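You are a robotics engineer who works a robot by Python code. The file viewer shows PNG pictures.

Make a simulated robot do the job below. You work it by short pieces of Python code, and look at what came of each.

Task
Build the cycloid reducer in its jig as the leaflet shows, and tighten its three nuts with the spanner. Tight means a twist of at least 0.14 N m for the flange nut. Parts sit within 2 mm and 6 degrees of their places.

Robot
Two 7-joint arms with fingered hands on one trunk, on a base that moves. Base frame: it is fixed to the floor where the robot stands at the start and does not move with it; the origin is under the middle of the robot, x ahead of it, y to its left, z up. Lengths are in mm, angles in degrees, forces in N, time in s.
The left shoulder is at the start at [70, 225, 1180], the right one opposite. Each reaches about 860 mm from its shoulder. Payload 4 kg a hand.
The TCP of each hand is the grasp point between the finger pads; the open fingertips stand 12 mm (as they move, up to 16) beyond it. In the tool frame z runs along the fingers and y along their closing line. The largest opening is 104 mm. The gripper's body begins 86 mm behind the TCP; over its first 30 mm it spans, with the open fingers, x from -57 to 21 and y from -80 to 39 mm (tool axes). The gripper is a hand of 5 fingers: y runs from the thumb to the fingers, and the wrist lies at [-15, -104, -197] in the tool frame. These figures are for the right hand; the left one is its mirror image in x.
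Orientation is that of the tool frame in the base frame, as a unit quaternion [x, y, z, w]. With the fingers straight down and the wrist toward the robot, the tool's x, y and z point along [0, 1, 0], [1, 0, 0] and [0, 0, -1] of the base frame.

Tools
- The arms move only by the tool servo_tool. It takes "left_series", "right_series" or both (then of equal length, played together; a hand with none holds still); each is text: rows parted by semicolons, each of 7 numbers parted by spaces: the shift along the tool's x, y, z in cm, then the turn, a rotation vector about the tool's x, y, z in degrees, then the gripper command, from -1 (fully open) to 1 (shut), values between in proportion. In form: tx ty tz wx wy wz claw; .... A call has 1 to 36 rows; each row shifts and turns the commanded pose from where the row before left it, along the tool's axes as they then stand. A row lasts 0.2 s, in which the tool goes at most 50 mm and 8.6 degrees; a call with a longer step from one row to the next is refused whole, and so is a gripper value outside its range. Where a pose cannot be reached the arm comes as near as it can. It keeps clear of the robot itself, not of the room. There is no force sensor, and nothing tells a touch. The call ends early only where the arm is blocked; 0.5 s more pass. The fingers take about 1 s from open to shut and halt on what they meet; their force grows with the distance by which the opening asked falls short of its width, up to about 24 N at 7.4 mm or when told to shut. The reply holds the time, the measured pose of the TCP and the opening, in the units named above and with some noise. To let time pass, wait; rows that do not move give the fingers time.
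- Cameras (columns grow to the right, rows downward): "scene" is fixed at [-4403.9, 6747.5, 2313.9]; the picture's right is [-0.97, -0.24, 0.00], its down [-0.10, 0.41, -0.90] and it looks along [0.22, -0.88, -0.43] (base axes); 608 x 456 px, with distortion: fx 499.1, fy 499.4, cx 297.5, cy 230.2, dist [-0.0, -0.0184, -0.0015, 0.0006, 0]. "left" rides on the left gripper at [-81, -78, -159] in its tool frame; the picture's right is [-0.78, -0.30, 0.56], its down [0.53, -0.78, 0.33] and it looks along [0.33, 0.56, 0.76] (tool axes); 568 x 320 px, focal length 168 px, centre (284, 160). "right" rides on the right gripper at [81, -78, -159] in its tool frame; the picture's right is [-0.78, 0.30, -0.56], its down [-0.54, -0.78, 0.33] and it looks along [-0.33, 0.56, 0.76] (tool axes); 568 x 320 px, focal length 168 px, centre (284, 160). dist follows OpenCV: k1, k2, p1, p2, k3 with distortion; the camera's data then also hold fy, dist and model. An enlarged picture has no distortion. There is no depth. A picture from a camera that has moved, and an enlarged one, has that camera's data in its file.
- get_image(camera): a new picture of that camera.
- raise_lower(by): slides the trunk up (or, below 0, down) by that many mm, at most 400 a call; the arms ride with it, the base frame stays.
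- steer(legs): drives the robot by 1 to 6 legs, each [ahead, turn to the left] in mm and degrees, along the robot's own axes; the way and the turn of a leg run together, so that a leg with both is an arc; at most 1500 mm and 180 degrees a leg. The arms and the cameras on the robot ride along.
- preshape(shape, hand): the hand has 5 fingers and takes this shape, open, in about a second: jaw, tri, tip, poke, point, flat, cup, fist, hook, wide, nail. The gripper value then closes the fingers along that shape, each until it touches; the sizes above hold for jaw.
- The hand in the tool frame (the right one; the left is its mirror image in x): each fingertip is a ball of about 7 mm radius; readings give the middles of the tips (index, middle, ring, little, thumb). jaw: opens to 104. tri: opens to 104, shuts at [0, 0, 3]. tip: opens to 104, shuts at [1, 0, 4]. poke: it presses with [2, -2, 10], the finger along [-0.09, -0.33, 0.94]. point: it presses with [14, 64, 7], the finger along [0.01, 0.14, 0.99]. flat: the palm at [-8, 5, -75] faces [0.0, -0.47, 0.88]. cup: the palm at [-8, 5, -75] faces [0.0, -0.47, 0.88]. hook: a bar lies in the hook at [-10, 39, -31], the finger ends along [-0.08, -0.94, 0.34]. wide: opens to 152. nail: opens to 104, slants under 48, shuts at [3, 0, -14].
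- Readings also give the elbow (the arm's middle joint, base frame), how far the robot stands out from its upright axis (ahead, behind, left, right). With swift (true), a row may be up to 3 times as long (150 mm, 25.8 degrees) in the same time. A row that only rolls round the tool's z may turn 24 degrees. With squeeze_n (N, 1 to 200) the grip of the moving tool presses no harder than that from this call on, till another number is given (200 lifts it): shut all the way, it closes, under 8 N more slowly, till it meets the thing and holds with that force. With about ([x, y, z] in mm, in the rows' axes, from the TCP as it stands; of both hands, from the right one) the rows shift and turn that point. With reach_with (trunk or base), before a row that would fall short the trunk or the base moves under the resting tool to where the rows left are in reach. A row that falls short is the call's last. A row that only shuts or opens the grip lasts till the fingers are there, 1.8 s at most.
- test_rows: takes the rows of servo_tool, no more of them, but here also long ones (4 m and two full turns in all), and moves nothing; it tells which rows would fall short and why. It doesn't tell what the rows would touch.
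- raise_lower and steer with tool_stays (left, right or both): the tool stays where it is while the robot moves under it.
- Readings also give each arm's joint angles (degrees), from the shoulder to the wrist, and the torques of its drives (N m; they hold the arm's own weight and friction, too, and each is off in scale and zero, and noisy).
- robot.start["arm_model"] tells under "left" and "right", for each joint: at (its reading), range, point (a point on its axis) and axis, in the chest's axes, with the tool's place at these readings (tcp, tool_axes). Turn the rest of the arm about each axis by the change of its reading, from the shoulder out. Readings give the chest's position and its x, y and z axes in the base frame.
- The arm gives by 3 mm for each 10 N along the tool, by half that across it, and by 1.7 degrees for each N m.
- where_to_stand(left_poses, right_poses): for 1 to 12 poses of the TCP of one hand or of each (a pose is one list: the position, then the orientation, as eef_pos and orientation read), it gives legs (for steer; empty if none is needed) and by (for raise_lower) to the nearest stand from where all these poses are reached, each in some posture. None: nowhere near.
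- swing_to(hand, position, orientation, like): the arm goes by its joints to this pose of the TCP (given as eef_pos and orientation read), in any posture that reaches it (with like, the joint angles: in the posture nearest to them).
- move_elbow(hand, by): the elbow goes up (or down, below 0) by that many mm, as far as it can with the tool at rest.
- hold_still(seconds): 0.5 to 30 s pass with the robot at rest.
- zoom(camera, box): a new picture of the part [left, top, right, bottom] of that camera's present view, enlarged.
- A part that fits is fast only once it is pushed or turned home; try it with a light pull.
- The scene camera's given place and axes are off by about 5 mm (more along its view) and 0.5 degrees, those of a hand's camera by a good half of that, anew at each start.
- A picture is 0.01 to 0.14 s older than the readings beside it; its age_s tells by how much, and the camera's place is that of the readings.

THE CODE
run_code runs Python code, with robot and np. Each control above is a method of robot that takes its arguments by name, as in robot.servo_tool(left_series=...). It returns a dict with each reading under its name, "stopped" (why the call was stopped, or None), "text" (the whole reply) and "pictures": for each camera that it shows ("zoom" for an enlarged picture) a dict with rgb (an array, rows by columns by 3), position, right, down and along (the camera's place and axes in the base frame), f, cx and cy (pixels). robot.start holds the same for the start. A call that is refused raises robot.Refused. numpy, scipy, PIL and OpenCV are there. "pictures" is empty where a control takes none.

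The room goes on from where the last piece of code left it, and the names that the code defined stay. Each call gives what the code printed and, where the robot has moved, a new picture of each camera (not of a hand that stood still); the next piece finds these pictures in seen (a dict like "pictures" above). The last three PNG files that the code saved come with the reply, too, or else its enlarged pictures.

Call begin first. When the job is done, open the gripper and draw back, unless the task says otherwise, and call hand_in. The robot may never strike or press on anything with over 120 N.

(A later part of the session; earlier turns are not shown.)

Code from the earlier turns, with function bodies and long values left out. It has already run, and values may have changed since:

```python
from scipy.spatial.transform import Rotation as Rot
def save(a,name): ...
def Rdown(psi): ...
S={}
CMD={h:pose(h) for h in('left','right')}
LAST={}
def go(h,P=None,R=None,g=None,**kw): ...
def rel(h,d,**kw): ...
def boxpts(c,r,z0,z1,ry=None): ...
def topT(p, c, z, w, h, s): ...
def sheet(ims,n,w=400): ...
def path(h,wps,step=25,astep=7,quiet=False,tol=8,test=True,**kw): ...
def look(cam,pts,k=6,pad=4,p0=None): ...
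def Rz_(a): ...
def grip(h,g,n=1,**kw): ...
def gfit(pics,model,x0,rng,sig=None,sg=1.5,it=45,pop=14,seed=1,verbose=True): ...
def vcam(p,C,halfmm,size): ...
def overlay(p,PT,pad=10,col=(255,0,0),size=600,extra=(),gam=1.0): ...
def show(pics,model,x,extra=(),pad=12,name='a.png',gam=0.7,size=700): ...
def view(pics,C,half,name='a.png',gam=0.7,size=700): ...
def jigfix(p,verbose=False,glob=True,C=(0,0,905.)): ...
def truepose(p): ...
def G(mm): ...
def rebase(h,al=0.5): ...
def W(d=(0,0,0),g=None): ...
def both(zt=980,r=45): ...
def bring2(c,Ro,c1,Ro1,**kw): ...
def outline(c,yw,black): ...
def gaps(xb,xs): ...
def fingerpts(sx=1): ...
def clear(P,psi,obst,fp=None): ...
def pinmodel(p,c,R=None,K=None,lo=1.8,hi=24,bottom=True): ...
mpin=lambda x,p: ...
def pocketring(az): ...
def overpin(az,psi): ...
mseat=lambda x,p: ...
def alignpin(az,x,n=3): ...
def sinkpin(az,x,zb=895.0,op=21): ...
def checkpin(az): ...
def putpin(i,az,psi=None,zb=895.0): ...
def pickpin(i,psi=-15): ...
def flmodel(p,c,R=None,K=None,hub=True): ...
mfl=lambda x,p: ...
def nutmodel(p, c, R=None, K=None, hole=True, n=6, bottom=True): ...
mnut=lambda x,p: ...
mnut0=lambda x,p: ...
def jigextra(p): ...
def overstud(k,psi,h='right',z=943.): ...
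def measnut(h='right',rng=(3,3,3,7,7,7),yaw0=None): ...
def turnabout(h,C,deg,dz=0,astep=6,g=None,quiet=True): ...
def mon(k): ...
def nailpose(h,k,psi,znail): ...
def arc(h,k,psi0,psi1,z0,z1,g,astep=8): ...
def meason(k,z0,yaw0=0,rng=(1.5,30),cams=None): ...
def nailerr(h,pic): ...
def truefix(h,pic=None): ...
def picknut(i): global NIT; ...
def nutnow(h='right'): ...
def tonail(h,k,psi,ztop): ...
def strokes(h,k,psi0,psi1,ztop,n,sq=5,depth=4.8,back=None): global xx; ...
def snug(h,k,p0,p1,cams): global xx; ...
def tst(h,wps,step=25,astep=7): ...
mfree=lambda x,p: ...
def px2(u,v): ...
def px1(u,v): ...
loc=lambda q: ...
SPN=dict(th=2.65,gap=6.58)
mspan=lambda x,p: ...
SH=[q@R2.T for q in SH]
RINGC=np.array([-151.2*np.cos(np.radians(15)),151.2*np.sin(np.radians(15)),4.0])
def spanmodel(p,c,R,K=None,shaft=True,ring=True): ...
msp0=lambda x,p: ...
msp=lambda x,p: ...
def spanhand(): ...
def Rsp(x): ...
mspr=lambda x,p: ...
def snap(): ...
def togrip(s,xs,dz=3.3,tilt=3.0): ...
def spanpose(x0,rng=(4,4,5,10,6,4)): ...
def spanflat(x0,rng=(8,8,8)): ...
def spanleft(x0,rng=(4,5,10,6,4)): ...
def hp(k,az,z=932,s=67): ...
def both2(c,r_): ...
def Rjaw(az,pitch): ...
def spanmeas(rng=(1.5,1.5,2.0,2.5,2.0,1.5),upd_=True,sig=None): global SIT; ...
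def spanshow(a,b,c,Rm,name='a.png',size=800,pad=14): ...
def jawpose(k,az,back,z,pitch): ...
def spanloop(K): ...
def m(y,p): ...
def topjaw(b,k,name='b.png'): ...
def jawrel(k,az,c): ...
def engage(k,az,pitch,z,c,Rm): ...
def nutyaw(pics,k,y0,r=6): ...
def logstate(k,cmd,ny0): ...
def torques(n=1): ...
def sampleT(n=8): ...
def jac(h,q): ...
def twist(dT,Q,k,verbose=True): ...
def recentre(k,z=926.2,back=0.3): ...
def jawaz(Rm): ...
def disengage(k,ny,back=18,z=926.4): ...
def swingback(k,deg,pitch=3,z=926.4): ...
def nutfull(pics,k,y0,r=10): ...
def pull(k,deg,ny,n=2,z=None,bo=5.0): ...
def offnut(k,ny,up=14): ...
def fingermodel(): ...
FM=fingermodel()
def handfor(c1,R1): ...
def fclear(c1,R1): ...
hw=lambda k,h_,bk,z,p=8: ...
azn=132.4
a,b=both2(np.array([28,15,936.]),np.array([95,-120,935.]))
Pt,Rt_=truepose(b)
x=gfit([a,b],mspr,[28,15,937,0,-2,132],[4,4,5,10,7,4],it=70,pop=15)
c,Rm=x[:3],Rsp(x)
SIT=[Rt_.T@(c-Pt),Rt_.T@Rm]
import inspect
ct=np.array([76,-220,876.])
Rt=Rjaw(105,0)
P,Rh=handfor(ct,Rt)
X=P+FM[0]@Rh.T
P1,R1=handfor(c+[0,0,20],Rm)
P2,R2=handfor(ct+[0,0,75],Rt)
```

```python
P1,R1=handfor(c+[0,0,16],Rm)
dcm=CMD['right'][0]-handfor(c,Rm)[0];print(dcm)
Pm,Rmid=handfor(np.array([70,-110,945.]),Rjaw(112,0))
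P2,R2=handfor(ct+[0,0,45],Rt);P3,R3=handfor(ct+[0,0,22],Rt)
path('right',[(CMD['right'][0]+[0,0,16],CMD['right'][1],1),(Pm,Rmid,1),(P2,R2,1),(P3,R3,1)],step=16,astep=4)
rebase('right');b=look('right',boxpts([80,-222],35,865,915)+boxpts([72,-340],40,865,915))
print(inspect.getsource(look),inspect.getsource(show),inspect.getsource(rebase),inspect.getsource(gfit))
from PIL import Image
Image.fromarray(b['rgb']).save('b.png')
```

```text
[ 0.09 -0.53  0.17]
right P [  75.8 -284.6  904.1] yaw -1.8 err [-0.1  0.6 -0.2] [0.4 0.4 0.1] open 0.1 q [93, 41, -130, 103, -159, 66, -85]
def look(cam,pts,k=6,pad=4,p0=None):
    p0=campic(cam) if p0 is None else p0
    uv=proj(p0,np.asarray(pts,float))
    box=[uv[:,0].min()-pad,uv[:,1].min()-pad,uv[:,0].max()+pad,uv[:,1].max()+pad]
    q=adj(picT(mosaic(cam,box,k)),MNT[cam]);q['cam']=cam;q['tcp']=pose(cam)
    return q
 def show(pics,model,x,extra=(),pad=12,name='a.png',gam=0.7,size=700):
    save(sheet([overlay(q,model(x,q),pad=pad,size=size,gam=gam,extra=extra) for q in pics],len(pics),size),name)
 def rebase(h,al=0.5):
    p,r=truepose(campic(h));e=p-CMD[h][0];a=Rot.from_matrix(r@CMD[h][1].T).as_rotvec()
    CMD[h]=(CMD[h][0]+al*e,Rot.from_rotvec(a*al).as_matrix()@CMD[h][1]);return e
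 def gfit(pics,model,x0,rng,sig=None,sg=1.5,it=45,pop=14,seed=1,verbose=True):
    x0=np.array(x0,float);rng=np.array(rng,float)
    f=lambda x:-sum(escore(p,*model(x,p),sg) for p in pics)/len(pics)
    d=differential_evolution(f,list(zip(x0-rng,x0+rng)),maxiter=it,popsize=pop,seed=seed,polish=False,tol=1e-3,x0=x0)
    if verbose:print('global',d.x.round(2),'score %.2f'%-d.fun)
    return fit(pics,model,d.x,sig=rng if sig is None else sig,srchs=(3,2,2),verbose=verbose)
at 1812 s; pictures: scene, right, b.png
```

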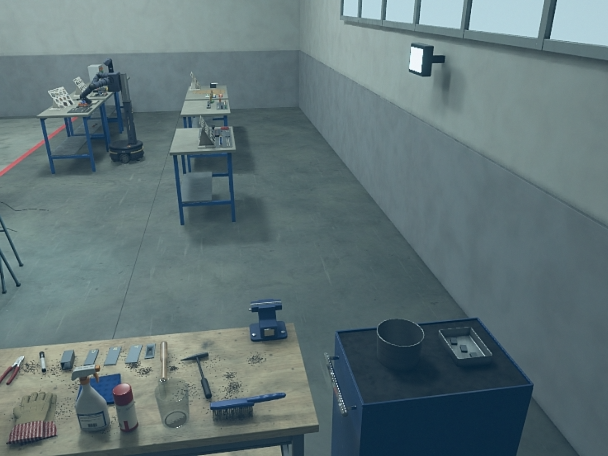

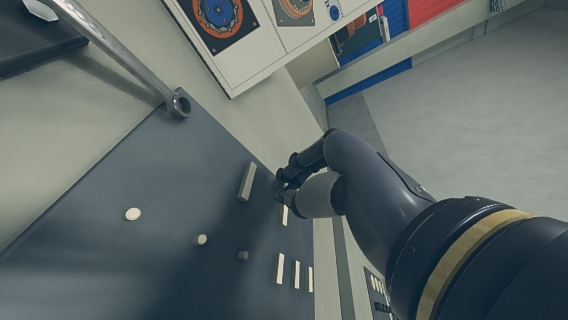

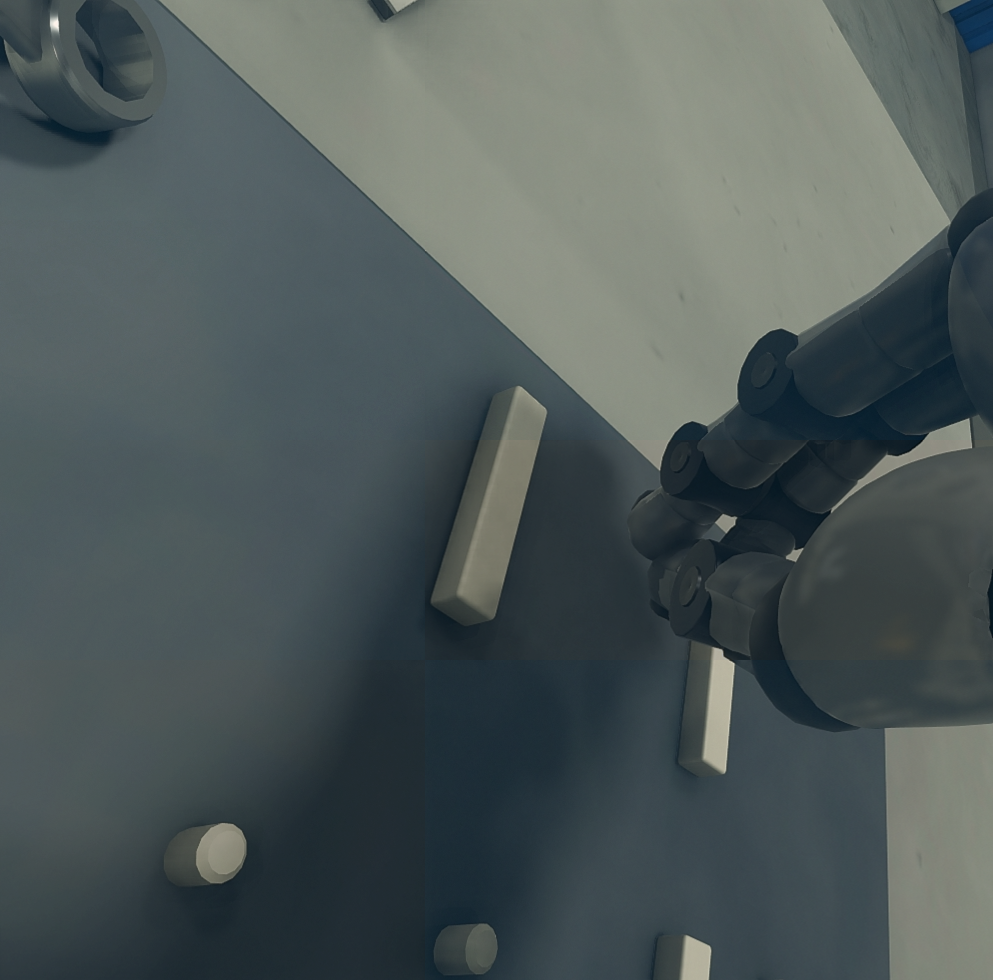

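```python
pts=boxpts([0,0],95,865,945)+boxpts([90,-130],45,864,900)
a=look('left',pts);b=look('right',boxpts([70,-60],50,864,940)+boxpts([90,-150],45,864,900))
Image.fromarray(a['rgb']).save('a.png');Image.fromarray(b['rgb']).save('b.png');print(a['rgb'].shape,b['rgb'].shape)
```

```text
(1131, 1549, 3) (1919, 3407, 3)
at 1812 s; pictures: a.png
```

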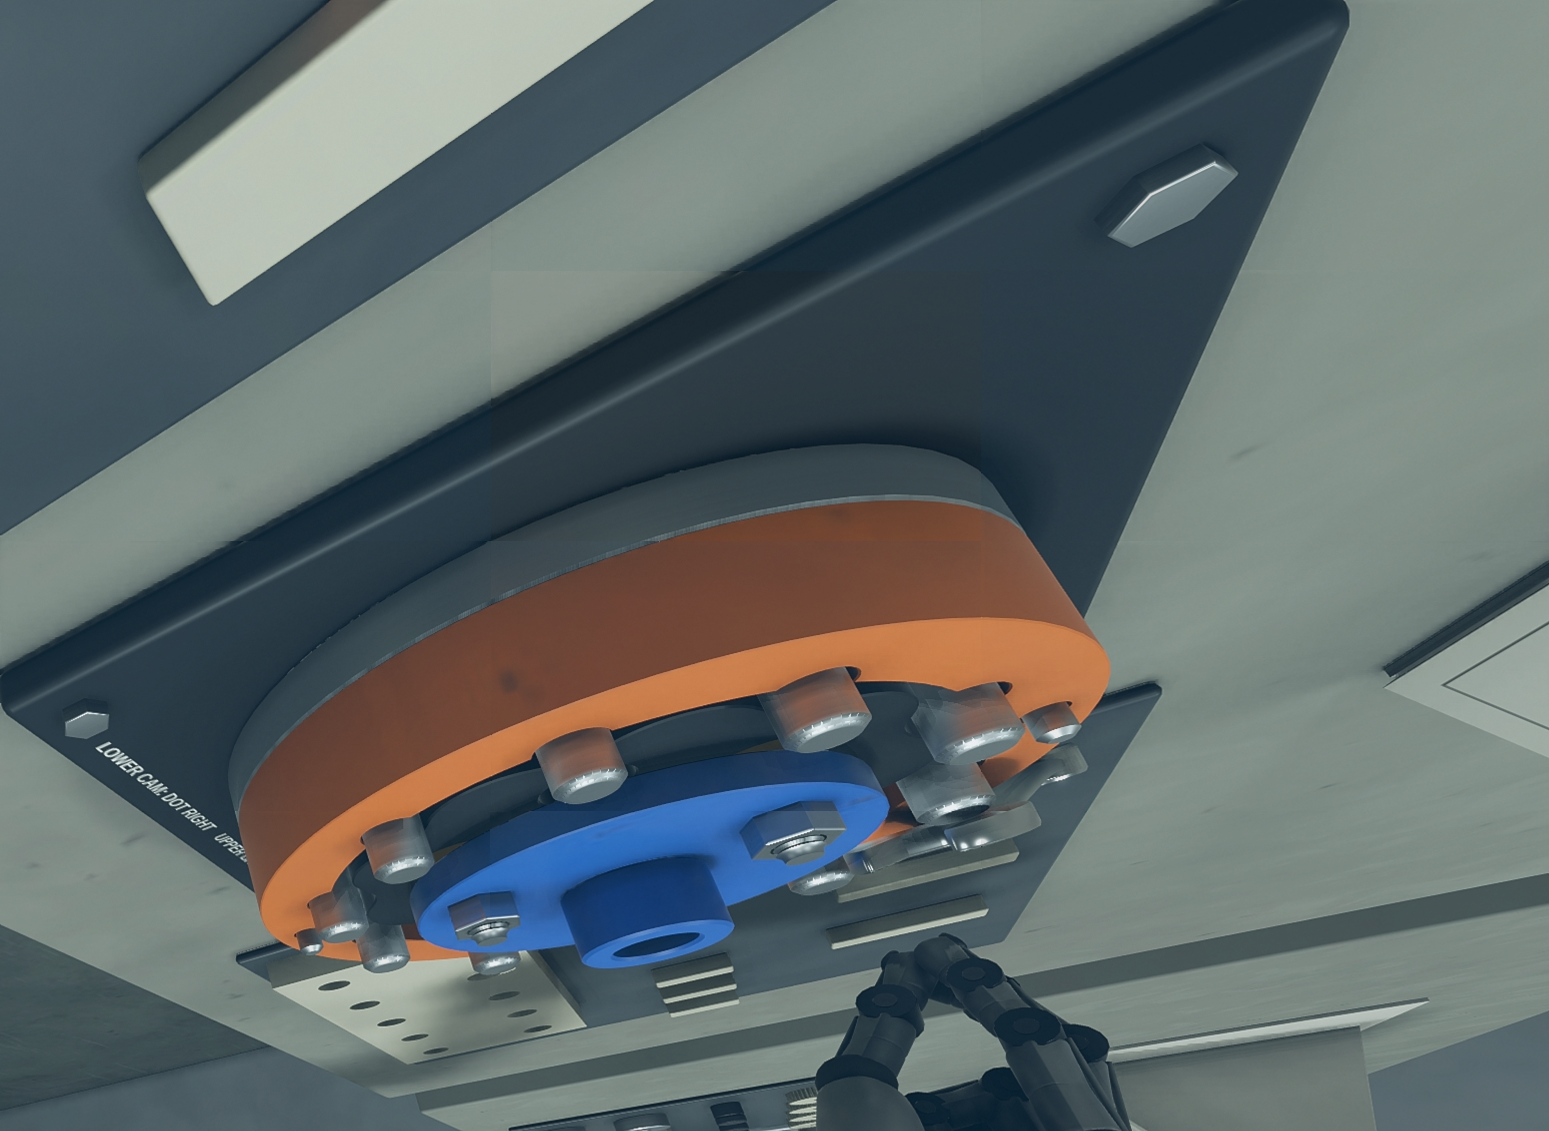

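```python
go('right',[70,-270,975],Rdown(0),step=25)
go('right',[60,-135,1000],Rdown(0),step=25)
pts=boxpts([0,0],93,874,876)+boxpts([0,0],66,900,940)+boxpts([90,-170],45,864,900)
b=jigfix(look('right',pts));a=jigfix(look('left',boxpts([0,0],93,874,876)+boxpts([0,0],66,900,940)+boxpts([90,-170],45,864,900)))
print(a['inl'],b['inl'],b['rgb'].shape)
im=Image.fromarray(b['rgb']);im.thumbnail((1500,1500));im.save('b.png')
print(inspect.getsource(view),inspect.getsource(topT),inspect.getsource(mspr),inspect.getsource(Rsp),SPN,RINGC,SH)
```

```text
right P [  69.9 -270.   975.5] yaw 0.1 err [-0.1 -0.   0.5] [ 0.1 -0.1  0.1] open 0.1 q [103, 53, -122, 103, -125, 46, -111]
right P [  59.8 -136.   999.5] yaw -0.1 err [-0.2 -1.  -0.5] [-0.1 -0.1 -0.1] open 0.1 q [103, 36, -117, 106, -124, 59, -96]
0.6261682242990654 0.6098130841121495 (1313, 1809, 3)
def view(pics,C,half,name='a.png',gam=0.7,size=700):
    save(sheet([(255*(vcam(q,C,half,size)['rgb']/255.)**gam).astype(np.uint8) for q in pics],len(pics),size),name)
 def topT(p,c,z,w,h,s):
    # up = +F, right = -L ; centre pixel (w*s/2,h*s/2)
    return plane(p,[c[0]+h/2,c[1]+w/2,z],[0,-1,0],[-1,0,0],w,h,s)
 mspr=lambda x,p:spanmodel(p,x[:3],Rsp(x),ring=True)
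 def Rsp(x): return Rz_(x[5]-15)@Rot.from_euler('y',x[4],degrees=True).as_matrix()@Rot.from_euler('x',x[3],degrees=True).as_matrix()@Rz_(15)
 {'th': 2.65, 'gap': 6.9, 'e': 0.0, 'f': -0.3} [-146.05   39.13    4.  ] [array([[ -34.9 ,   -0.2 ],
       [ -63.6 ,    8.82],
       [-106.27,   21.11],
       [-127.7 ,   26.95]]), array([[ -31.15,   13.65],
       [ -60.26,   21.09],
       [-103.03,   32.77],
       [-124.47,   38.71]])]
at 1815 s; pictures: scene, right, b.png
```

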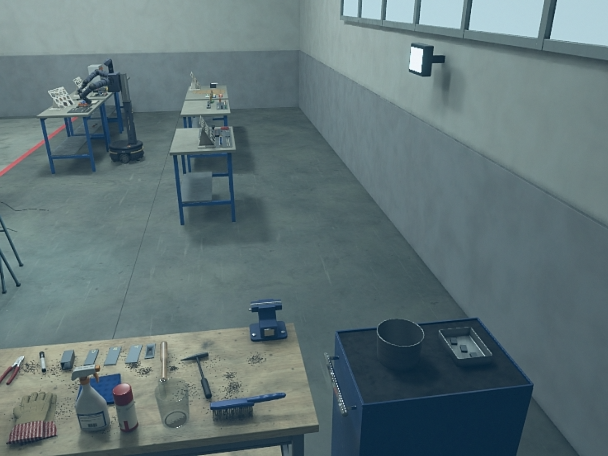

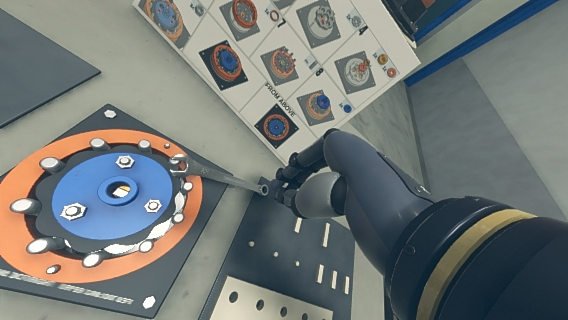

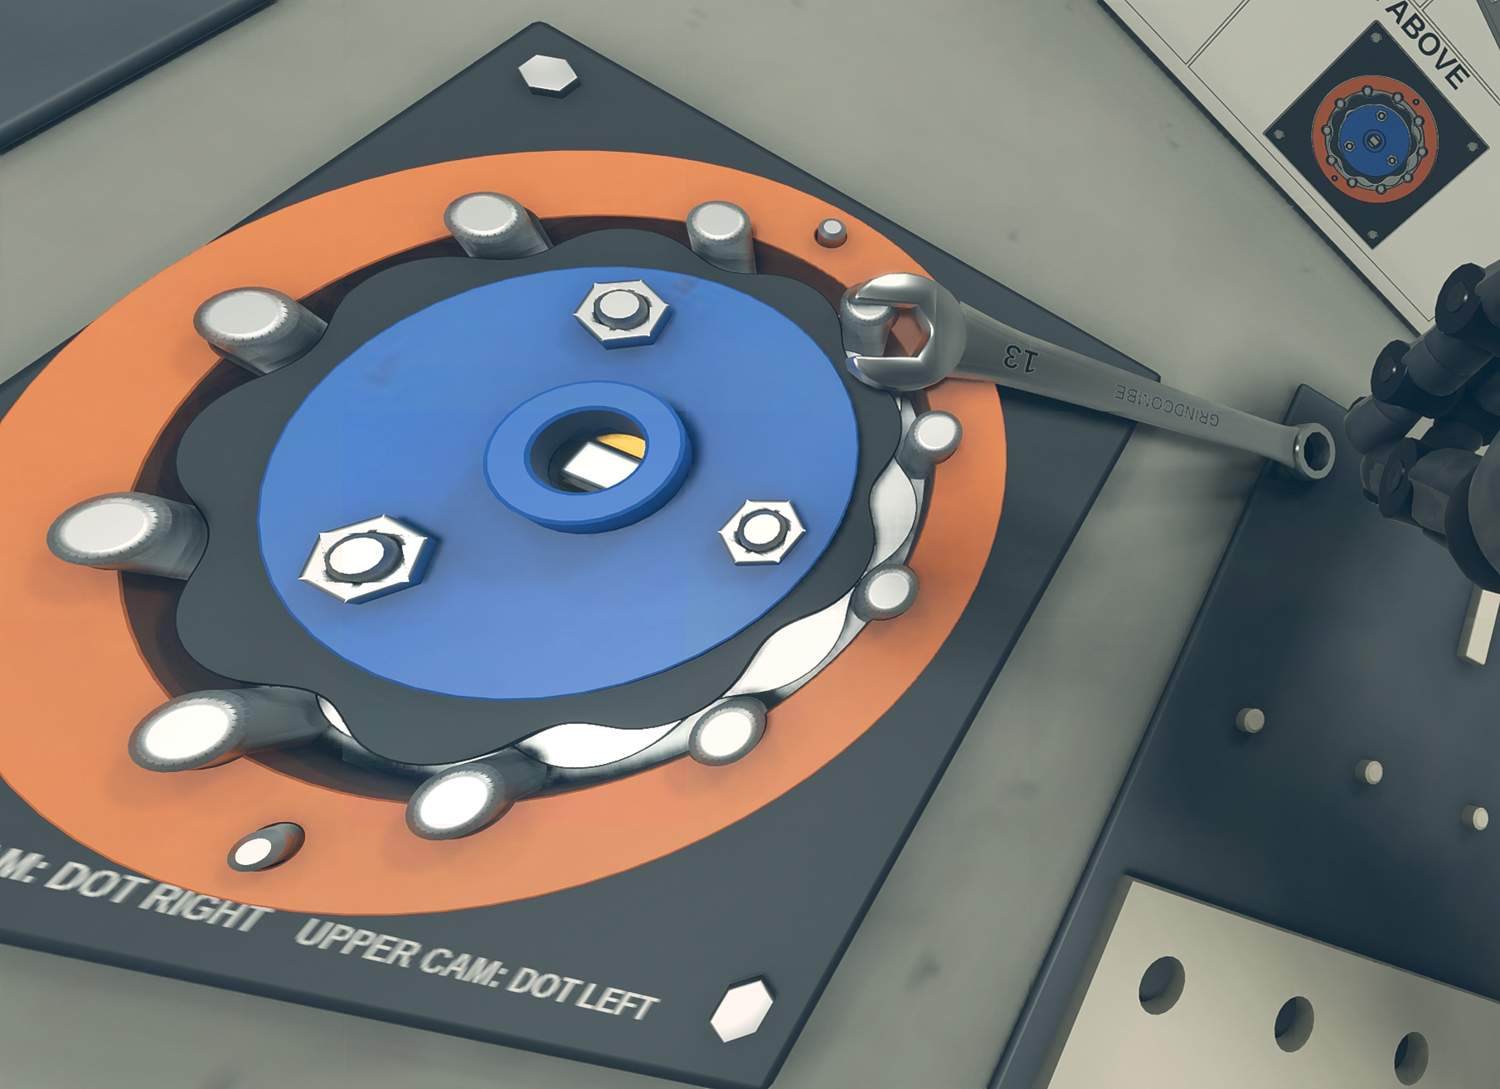

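```python
def bp(p,u,v,z):
    d=p['along']+p['right']*(u-p['cx'])/p['f']+p['down']*(v-p['cy'])/p['f'];return p['position']+d*(z-p['position'][2])/d[2]
s_=b['rgb'].shape[1]/1500
rg=bp(b,1317*s_,452*s_,873);jw=bp(b,880*s_,335*s_,924);print(rg,jw,np.linalg.norm(rg-jw))
d=jw-rg;az0=np.degrees(np.arctan2(d[1],d[0]))+15;pi0=-np.degrees(np.arcsin(d[2]/np.linalg.norm(d)))-1.5
x=gfit([a,b],mspr,[*jw,0,pi0,az0],(5,5,6,15,4,4),it=70,pop=16);print(x,LAST['inl'])
show([a,b],mspr,x,size=900)
```

```text
[ 102.23 -164.12  873.  ] [ 49.37 -25.44 924.  ] 156.9279386106457
global [ 51.88 -26.83 922.93  -4.96 -19.41 125.04] score 0.54
fit [ 51.92 -26.89 922.91  -4.86 -19.41 124.95] inl 232/376 med 0.53
[ 51.92 -26.89 922.91  -4.86 -19.41 124.95] 0.6170212765957447
at 1815 s; pictures: a.png
```

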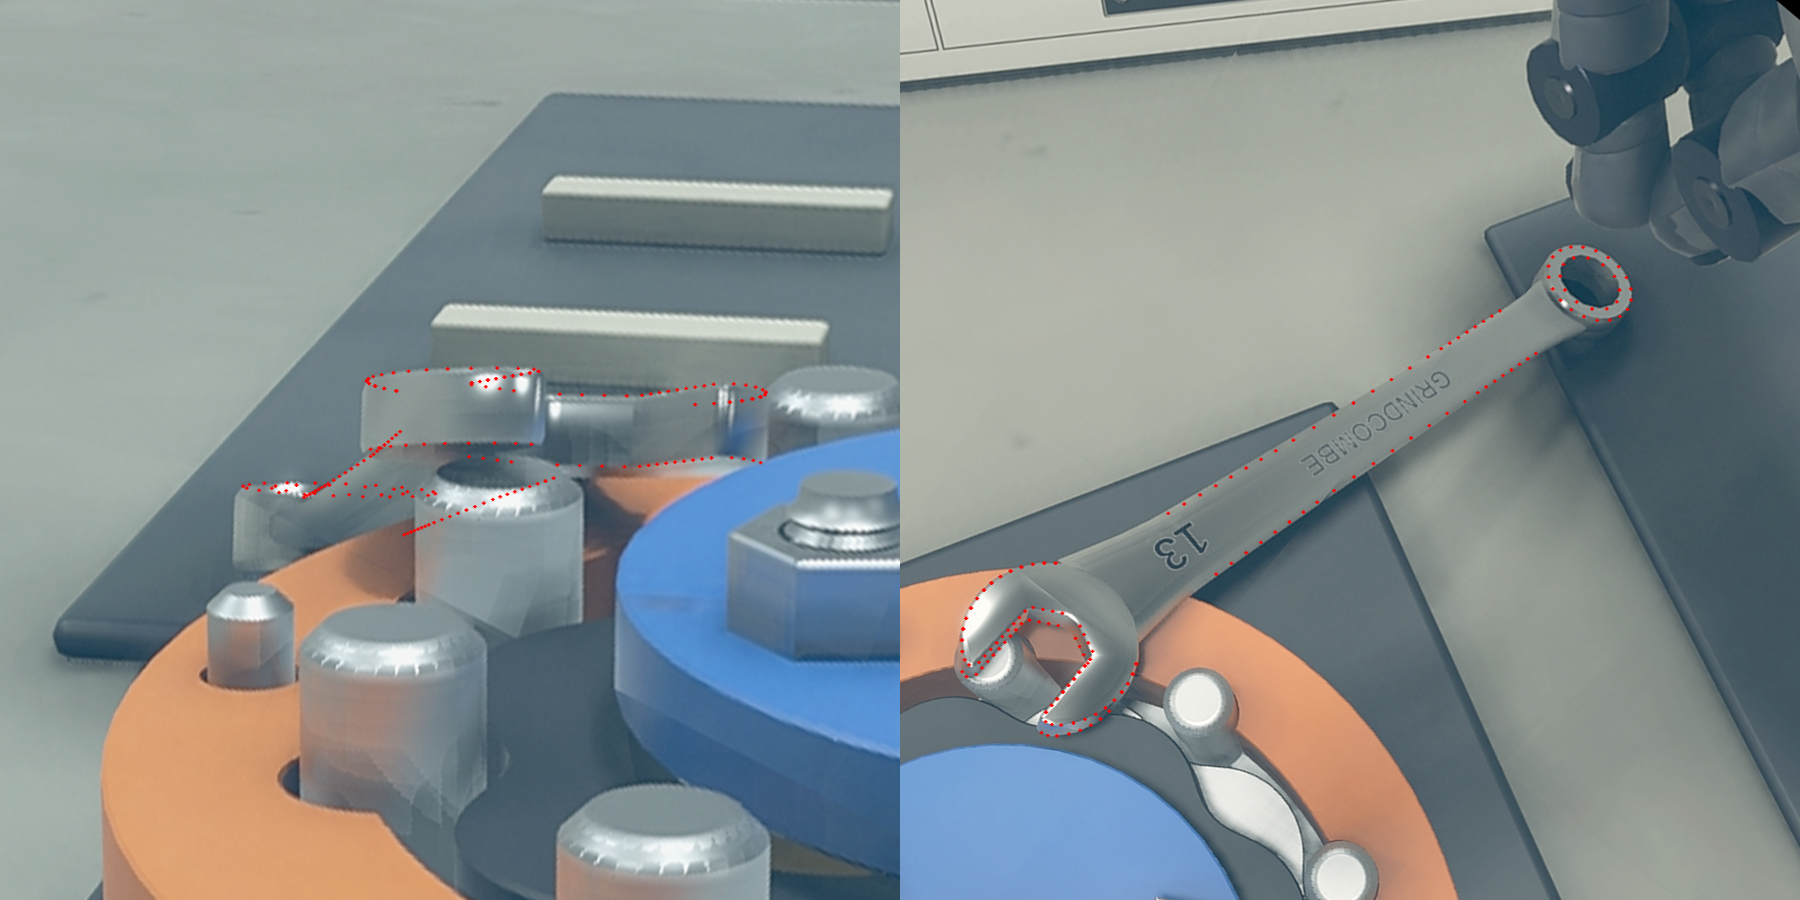

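```python
XS=x.copy()
def griptilt(x,s,dz=3.0,tilt=3.0,lat=0.0):
    Rs=Rsp(x);gp=x[:3]+Rs@Rz_(165)@[s,lat,0]
    Rh=Rs@Rdown(-105)@Rot.from_euler('x',-tilt,degrees=True).as_matrix()
    return gp-Rh@[0,0.3,dz],Rh
truefix('right',b)
Pg,Rg=griptilt(XS,68);print(Pg,Rg)
grip('right',G(30),1)
print(tst('right',[(Pg-Rg[:,2]*60,Rg),(Pg,Rg)]))
go('right',Pg-Rg[:,2]*60,Rg,step=20,astep=6)
go('right',Pg-Rg[:,2]*25,Rg,step=10)
a,b=both2(XS[:3],XS[:3]+Rsp(XS)@RINGC)
x=gfit([a,b],mspr,XS,(1.5,1.5,1.5,4,1.5,1.5),it=30);print(x,LAST['inl'])
Pt,Rt_=truepose(b);print('true-cmd',Pt-CMD['right'][0],Rot.from_matrix(Rt_@CMD['right'][1].T).as_rotvec(degrees=True))
print('grip pt in tool',Rt_.T@(x[:3]+Rsp(x)@Rz_(165)@[68,0,0]-Pt))
show([a,b],mspr,x,size=900)
```

```text
[ 73.47 -88.34 903.08] [[-0.32  0.95  0.02]
 [ 0.89  0.3   0.36]
 [ 0.33  0.13 -0.93]]
(7, 'every row is in reach')
right P [  73.  -109.4  960.4] yaw 17.2 err [0.5 0.3 1.3] [-0.   0.  -0.1] open 29.0 q [93, 43, -117, 99, -126, 22, -110]
right P [ 73.6 -96.9 925.9] yaw 17.2 err [ 0.5  0.4 -0.5] [-0.   0.  -0.1] open 29.0 q [86, 41, -113, 96, -133, 23, -106]
fix 0.58 0.56 global [ 51.94 -26.82 922.91  -4.8  -20.02 124.67] score 0.46
fit [ 51.91 -26.84 922.96  -4.83 -20.07 124.57] inl 208/376 med 0.55
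[ 51.91 -26.84 922.96  -4.83 -20.07 124.57] 0.5531914893617021
true-cmd [0.37 0.48 0.51] [-0.11  0.15 -0.11]
grip pt in tool [-0.37 -0.71 28.99]
at 1819 s; pictures: scene, right, a.png
```

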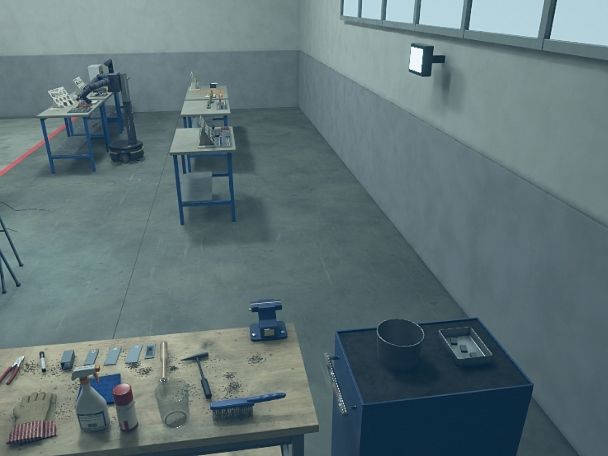

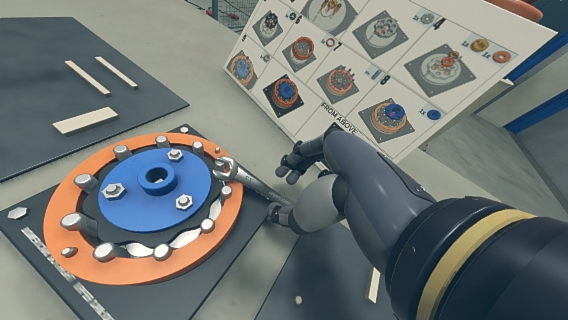

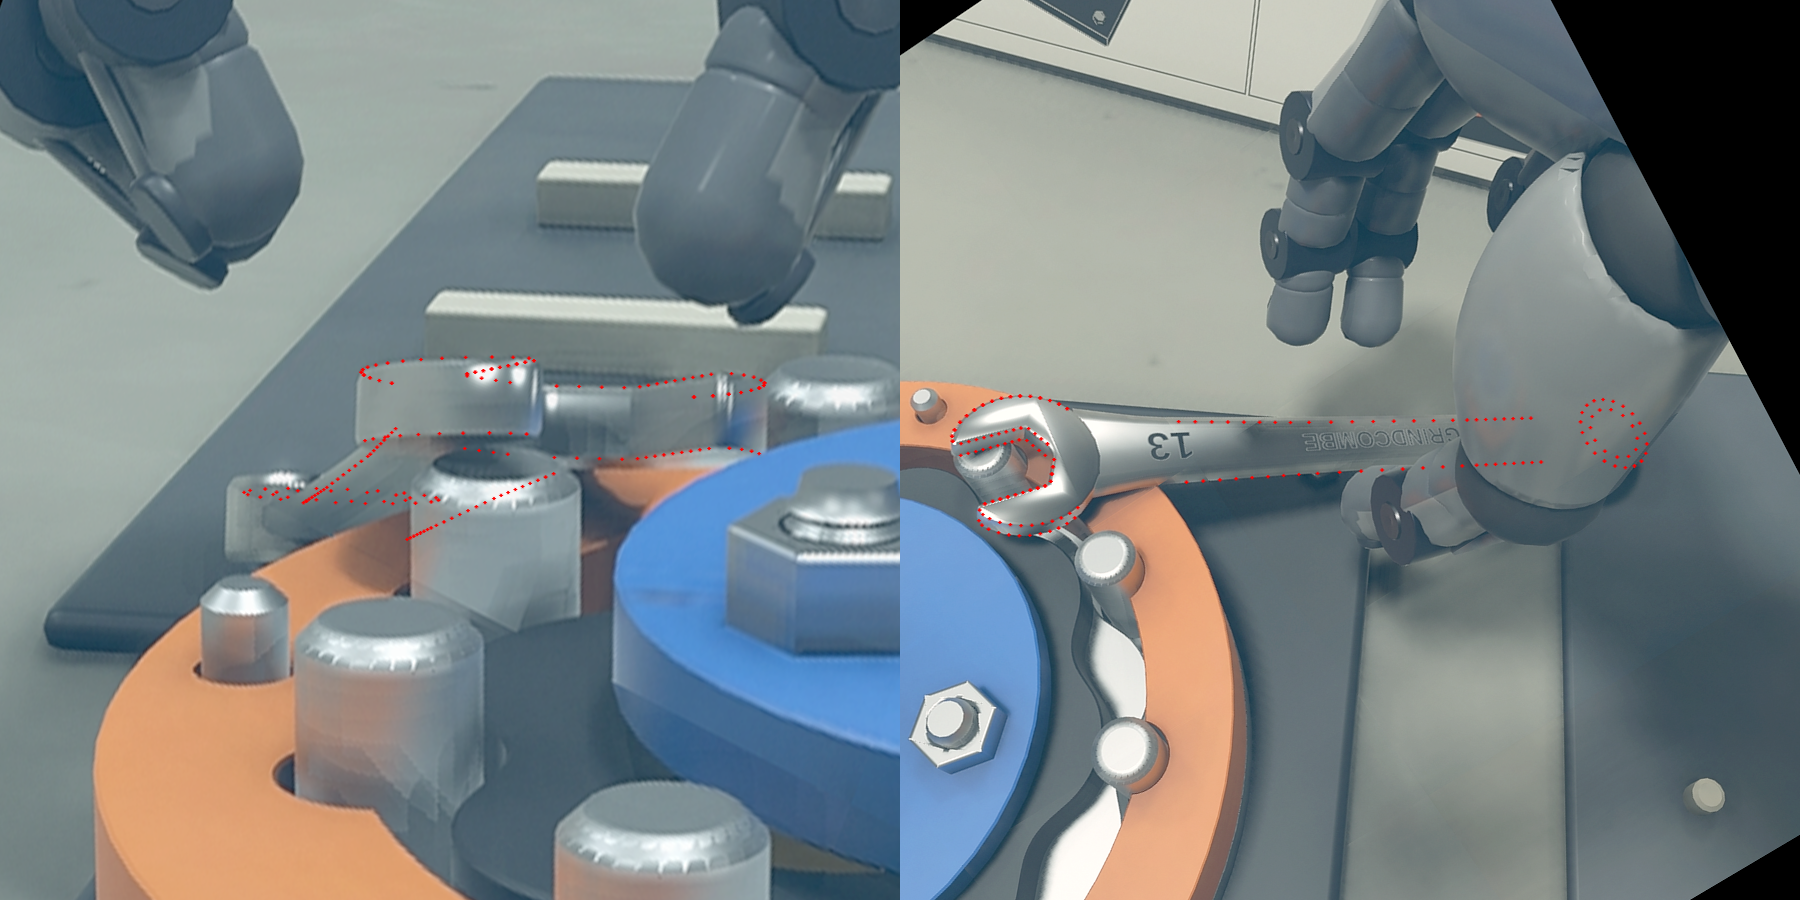

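```python
e=Pt-CMD['right'][0]
go('right',Pg-e,Rg,step=4)
grip('right',G(23),1);grip('right',G(18),1)
a,b=both2(XS[:3],XS[:3]+Rsp(XS)@RINGC)
Pt,Rt_=truepose(b);print('true-goal',Pt-Pg)
gp=XS[:3]+Rsp(XS)@Rz_(165)@[68,0,0]
print('grip pt in tool',Rt_.T@(gp-Pt))
show([a,b],mspr,XS,size=900)
```

```text
right P [ 74.  -88.4 902.2] yaw 17.1 err [ 0.9  0.4 -0.4] [-0.1  0.1 -0.2] open 29.0 q [82, 40, -111, 94, -138, 23, -104]
fix 0.59 0.57 true-goal [ 0.19 -0.05 -0.46]
grip pt in tool [0.26 0.19 2.58]
at 1822 s; pictures: scene, right, a.png
```

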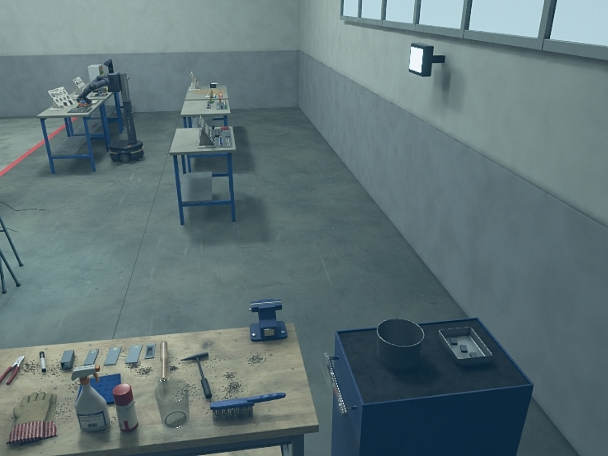

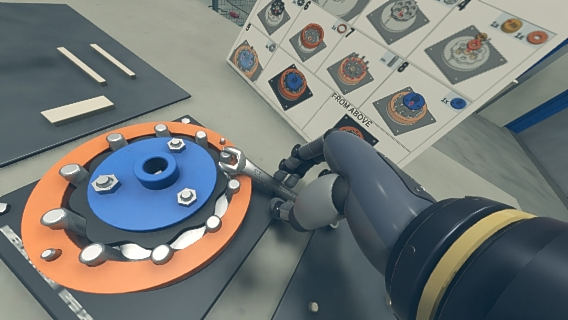

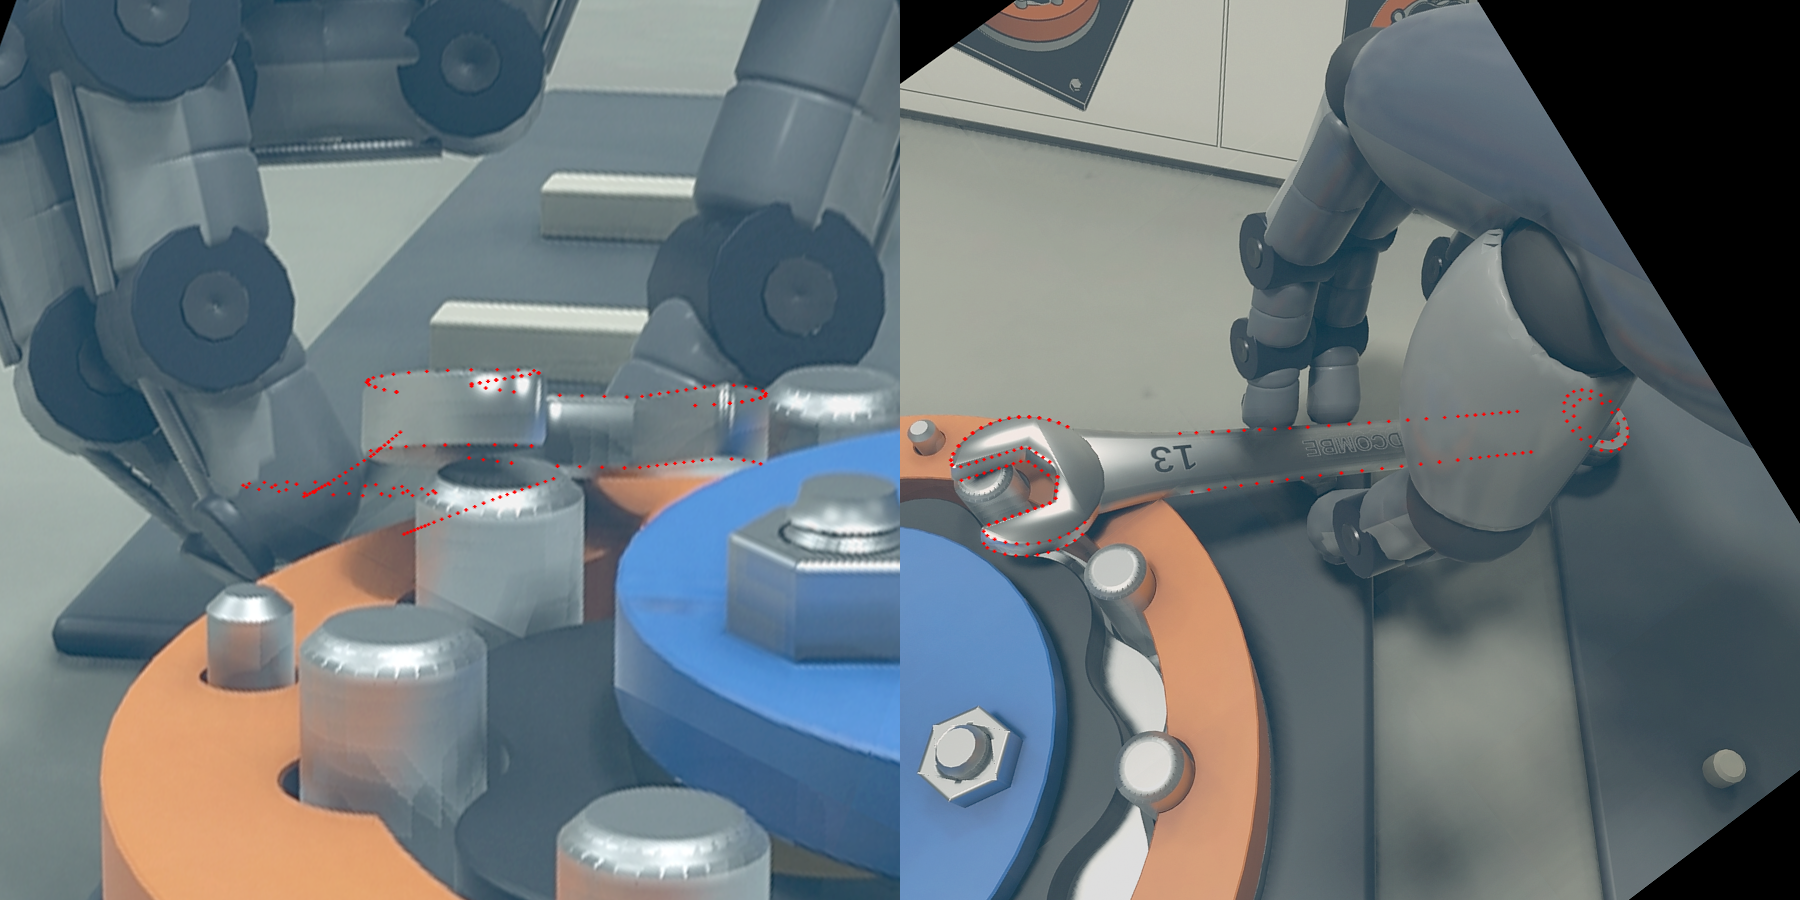

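```python
grip('right',G(14),1);grip('right',1,2,squeeze_n=9);print(S['right_opening'] if 'right_opening' in S else [k for k in S if 'open' in k])
SIT=[Rt_.T@(XS[:3]-Pt),Rt_.T@Rsp(XS)]
rel('right',[0,0,6],step=3,quiet=True);rel('right',[0,0,12],step=6)
a,b,c,Rm=spanmeas(rng=(2,2,3,8,3,3))
def inhand():
    Rr=Rdown(-105).T  # nominal: spanner axes in tool frame
    g=SIT[0]+SIT[1]@Rz_(165)@[68,0,0];ax=SIT[1]@Rz_(165)@[-1,0,0];n=SIT[1][:,2]
    print('  in hand: shaft pt',g.round(2),'pitch %.1f yaw %.1f roll %.1f'%(np.degrees(np.arcsin(ax[2])),np.degrees(np.arctan2(ax[1],ax[0])),np.degrees(np.arctan2(n[1],-n[2]))))
inhand()
for az,bk in[(132.4,24),(132.4,0),(105,0),(165,0),(165,22)]:
    c1,R1=jawpose('A',az,bk,926.7,8);print(az,bk,fclear(c1,R1))
show([a,b],lambda y,p:spanmodel(p,c,Rm),None,size=800)
```

```text
4.9
right P [ 72.9 -89.5 920.7] yaw 17.2 err [-0.2 -0.7  0.1] [-0.2  0.  -0.2] open 1.3 q [85, 40, -112, 96, -135, 24, -105]
fix 0.58 0.57 jaw [ 50.01 -29.72 938.45] az 127.8 pitch -14.2 roll -11.5 slip [-1.9 -1.9 -2.3 -1.1  2.9  2.6] inl 0.22 hand-cmd [ 0.5 -0.5 -0.2]
  in hand: shaft pt [-1.43  0.77  1.19] pitch 2.3 yaw -2.9 roll 1.1
132.4 24 (13.8, 'ring')
132.4 0 (1.2, 'pin306')
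105 0 (1.7, 'flange')
165 0 (11.1, 'dowel')
165 22 (24.0, 'ring')
at 1826 s; pictures: scene, right, a.png
```

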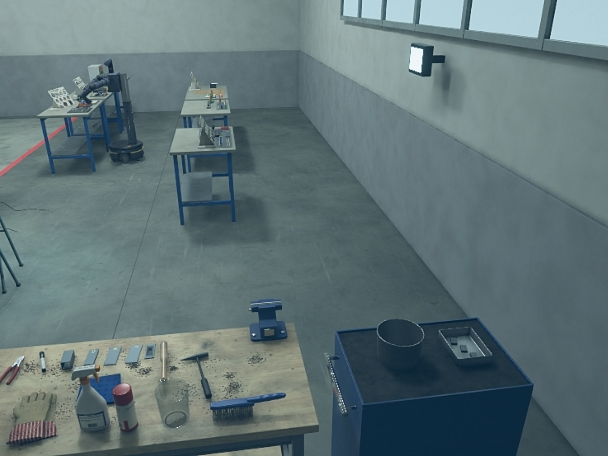

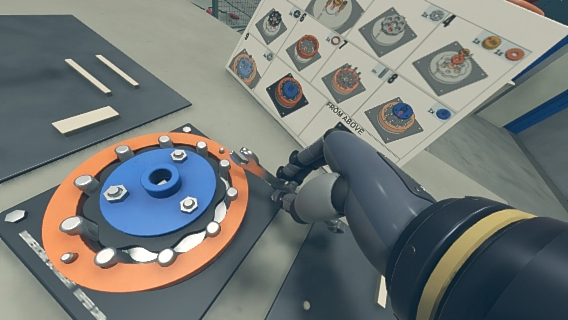

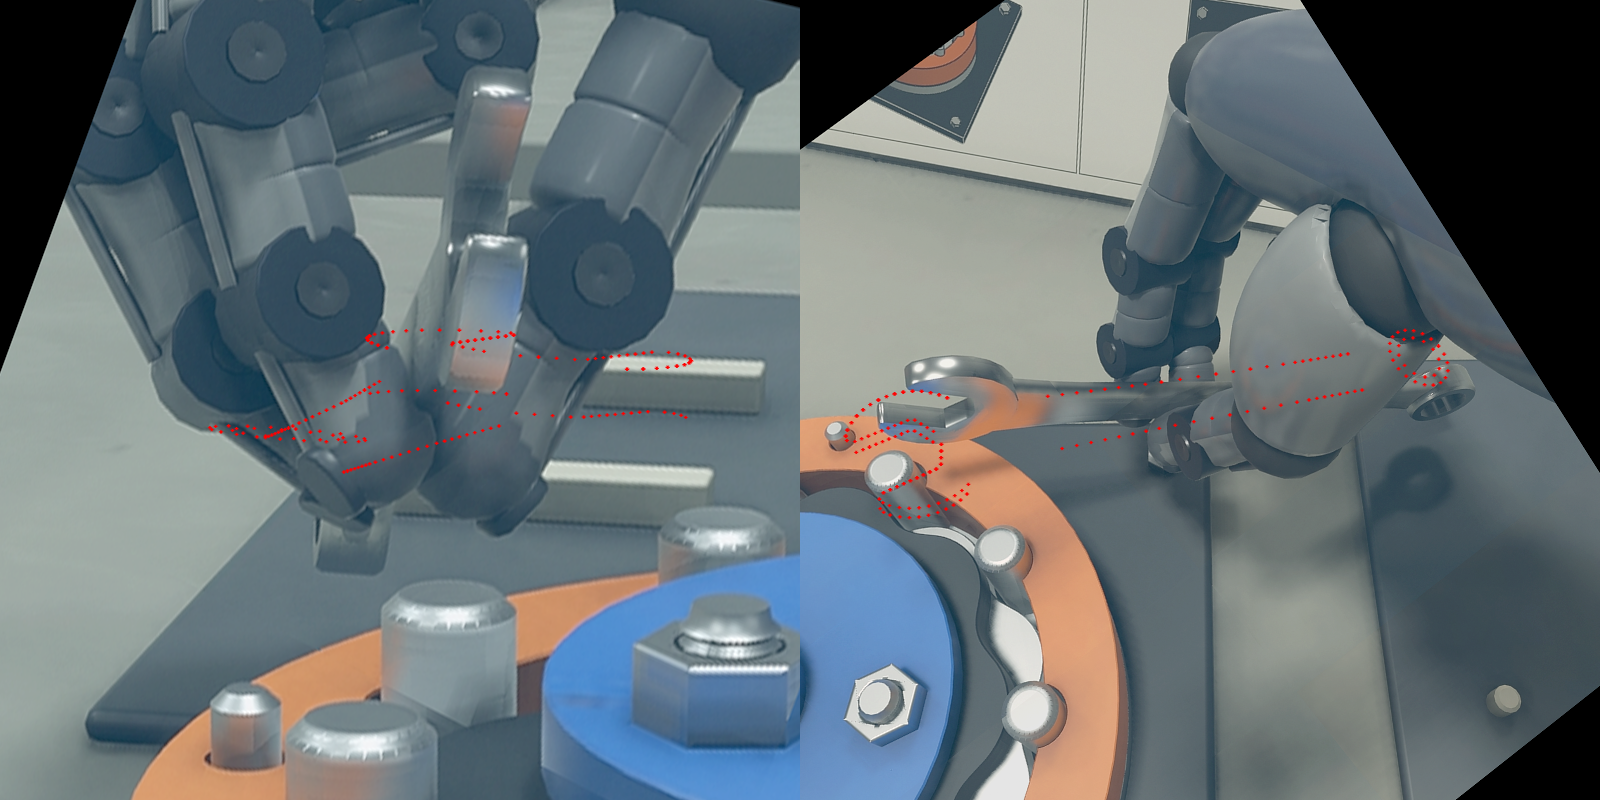

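```python
res=[]
for ro in(-90,90):
    x=gfit([a,b],mspr,[52,-28,941,ro,-20,125],(5,5,6,20,5,5),it=60,pop=14);res.append((LAST['inl'],x))
x=max(res,key=lambda t:t[0])[1];print(x)
c=x[:3].copy();Rm=Rsp(x);Pt,Rt_=truepose(b);SIT=[Rt_.T@(c-Pt),Rt_.T@Rm];inhand()
show([a,b],mspr,x,size=800)
```

```text
global [  56.66  -23.18  946.18 -105.75  -24.42  122.24] score 0.23
fit [  56.88  -24.13  945.95 -105.95  -24.68  122.27] inl 97/376 med 0.71
global [ 56.25 -32.12 945.87  85.35 -18.17 120.12] score 0.25
fit [ 56.38 -31.91 945.28  85.53 -17.96 120.06] inl 84/376 med 0.85
[  56.88  -24.13  945.95 -105.95  -24.68  122.27]
  in hand: shaft pt [4.04 2.97 4.88] pitch -5.0 yaw 3.0 roll -99.0
at 1826 s; pictures: a.png
```

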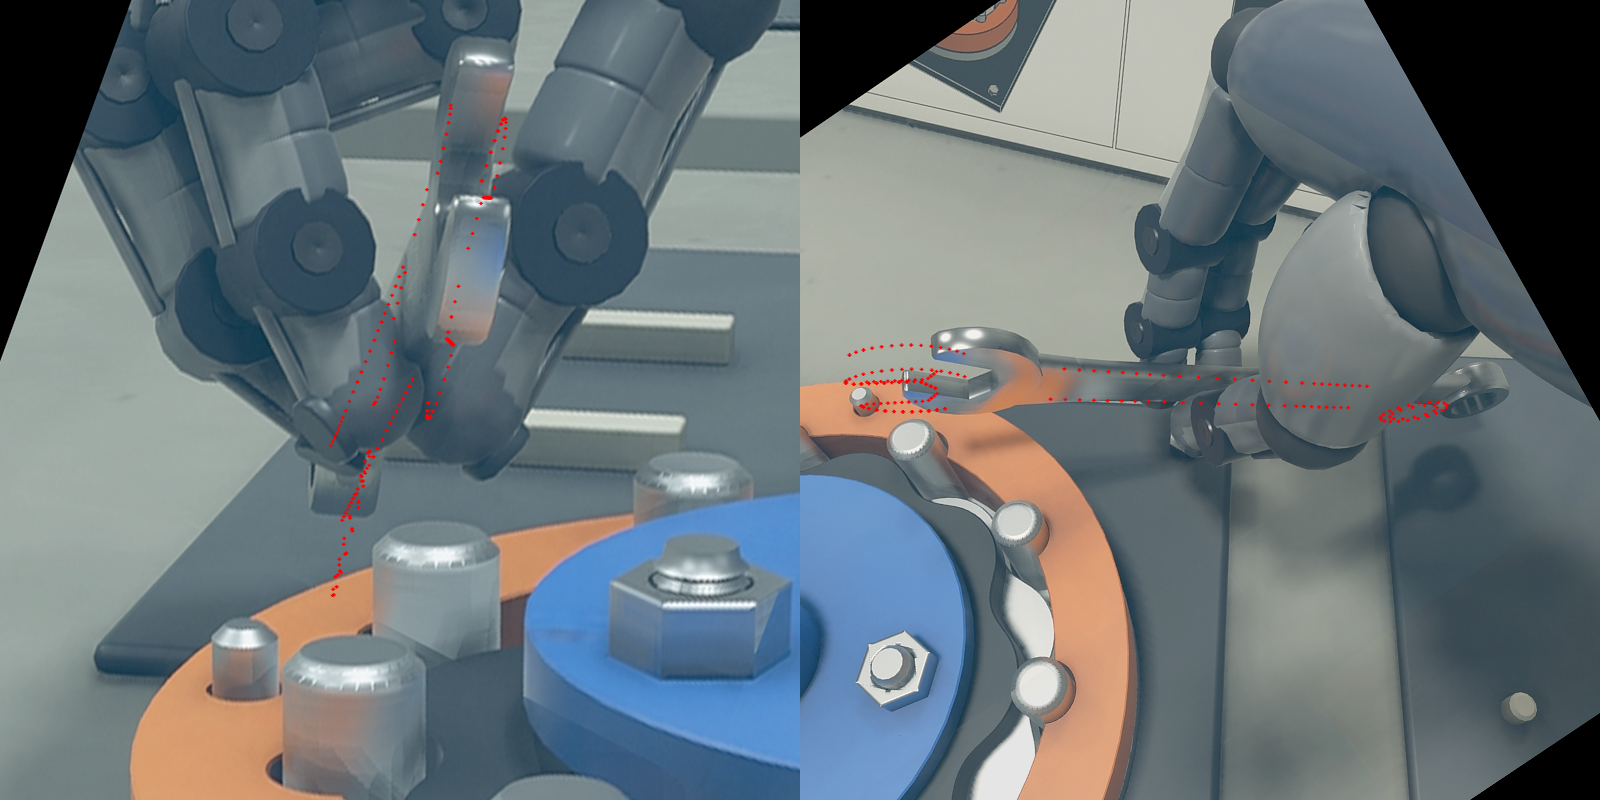

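```python
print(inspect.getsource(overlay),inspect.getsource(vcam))
C0=np.array([75,-90,920.]);va=vcam(a,C0,45,900);vb=vcam(b,C0,95,900)
save(sheet([(255*(q['rgb']/255.)**0.7).astype(np.uint8) for q in(va,vb)],2,900),'a.png')
```

```text
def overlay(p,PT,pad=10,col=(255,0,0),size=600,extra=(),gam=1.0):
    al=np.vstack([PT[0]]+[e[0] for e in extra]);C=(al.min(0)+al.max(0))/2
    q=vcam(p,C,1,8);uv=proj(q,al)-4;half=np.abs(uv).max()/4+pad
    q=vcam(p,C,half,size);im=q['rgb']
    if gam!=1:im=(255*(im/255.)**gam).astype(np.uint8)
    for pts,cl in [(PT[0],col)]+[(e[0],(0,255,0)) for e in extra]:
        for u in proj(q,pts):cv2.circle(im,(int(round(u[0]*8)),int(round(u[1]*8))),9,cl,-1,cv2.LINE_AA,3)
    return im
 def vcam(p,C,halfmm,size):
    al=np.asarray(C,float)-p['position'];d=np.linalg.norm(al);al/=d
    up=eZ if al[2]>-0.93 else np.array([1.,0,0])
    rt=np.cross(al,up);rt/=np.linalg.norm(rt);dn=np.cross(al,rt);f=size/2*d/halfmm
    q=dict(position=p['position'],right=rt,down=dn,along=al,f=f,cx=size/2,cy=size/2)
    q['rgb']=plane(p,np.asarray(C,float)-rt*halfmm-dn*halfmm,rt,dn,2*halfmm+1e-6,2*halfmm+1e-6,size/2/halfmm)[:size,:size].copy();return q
at 1826 s; pictures: a.png
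```

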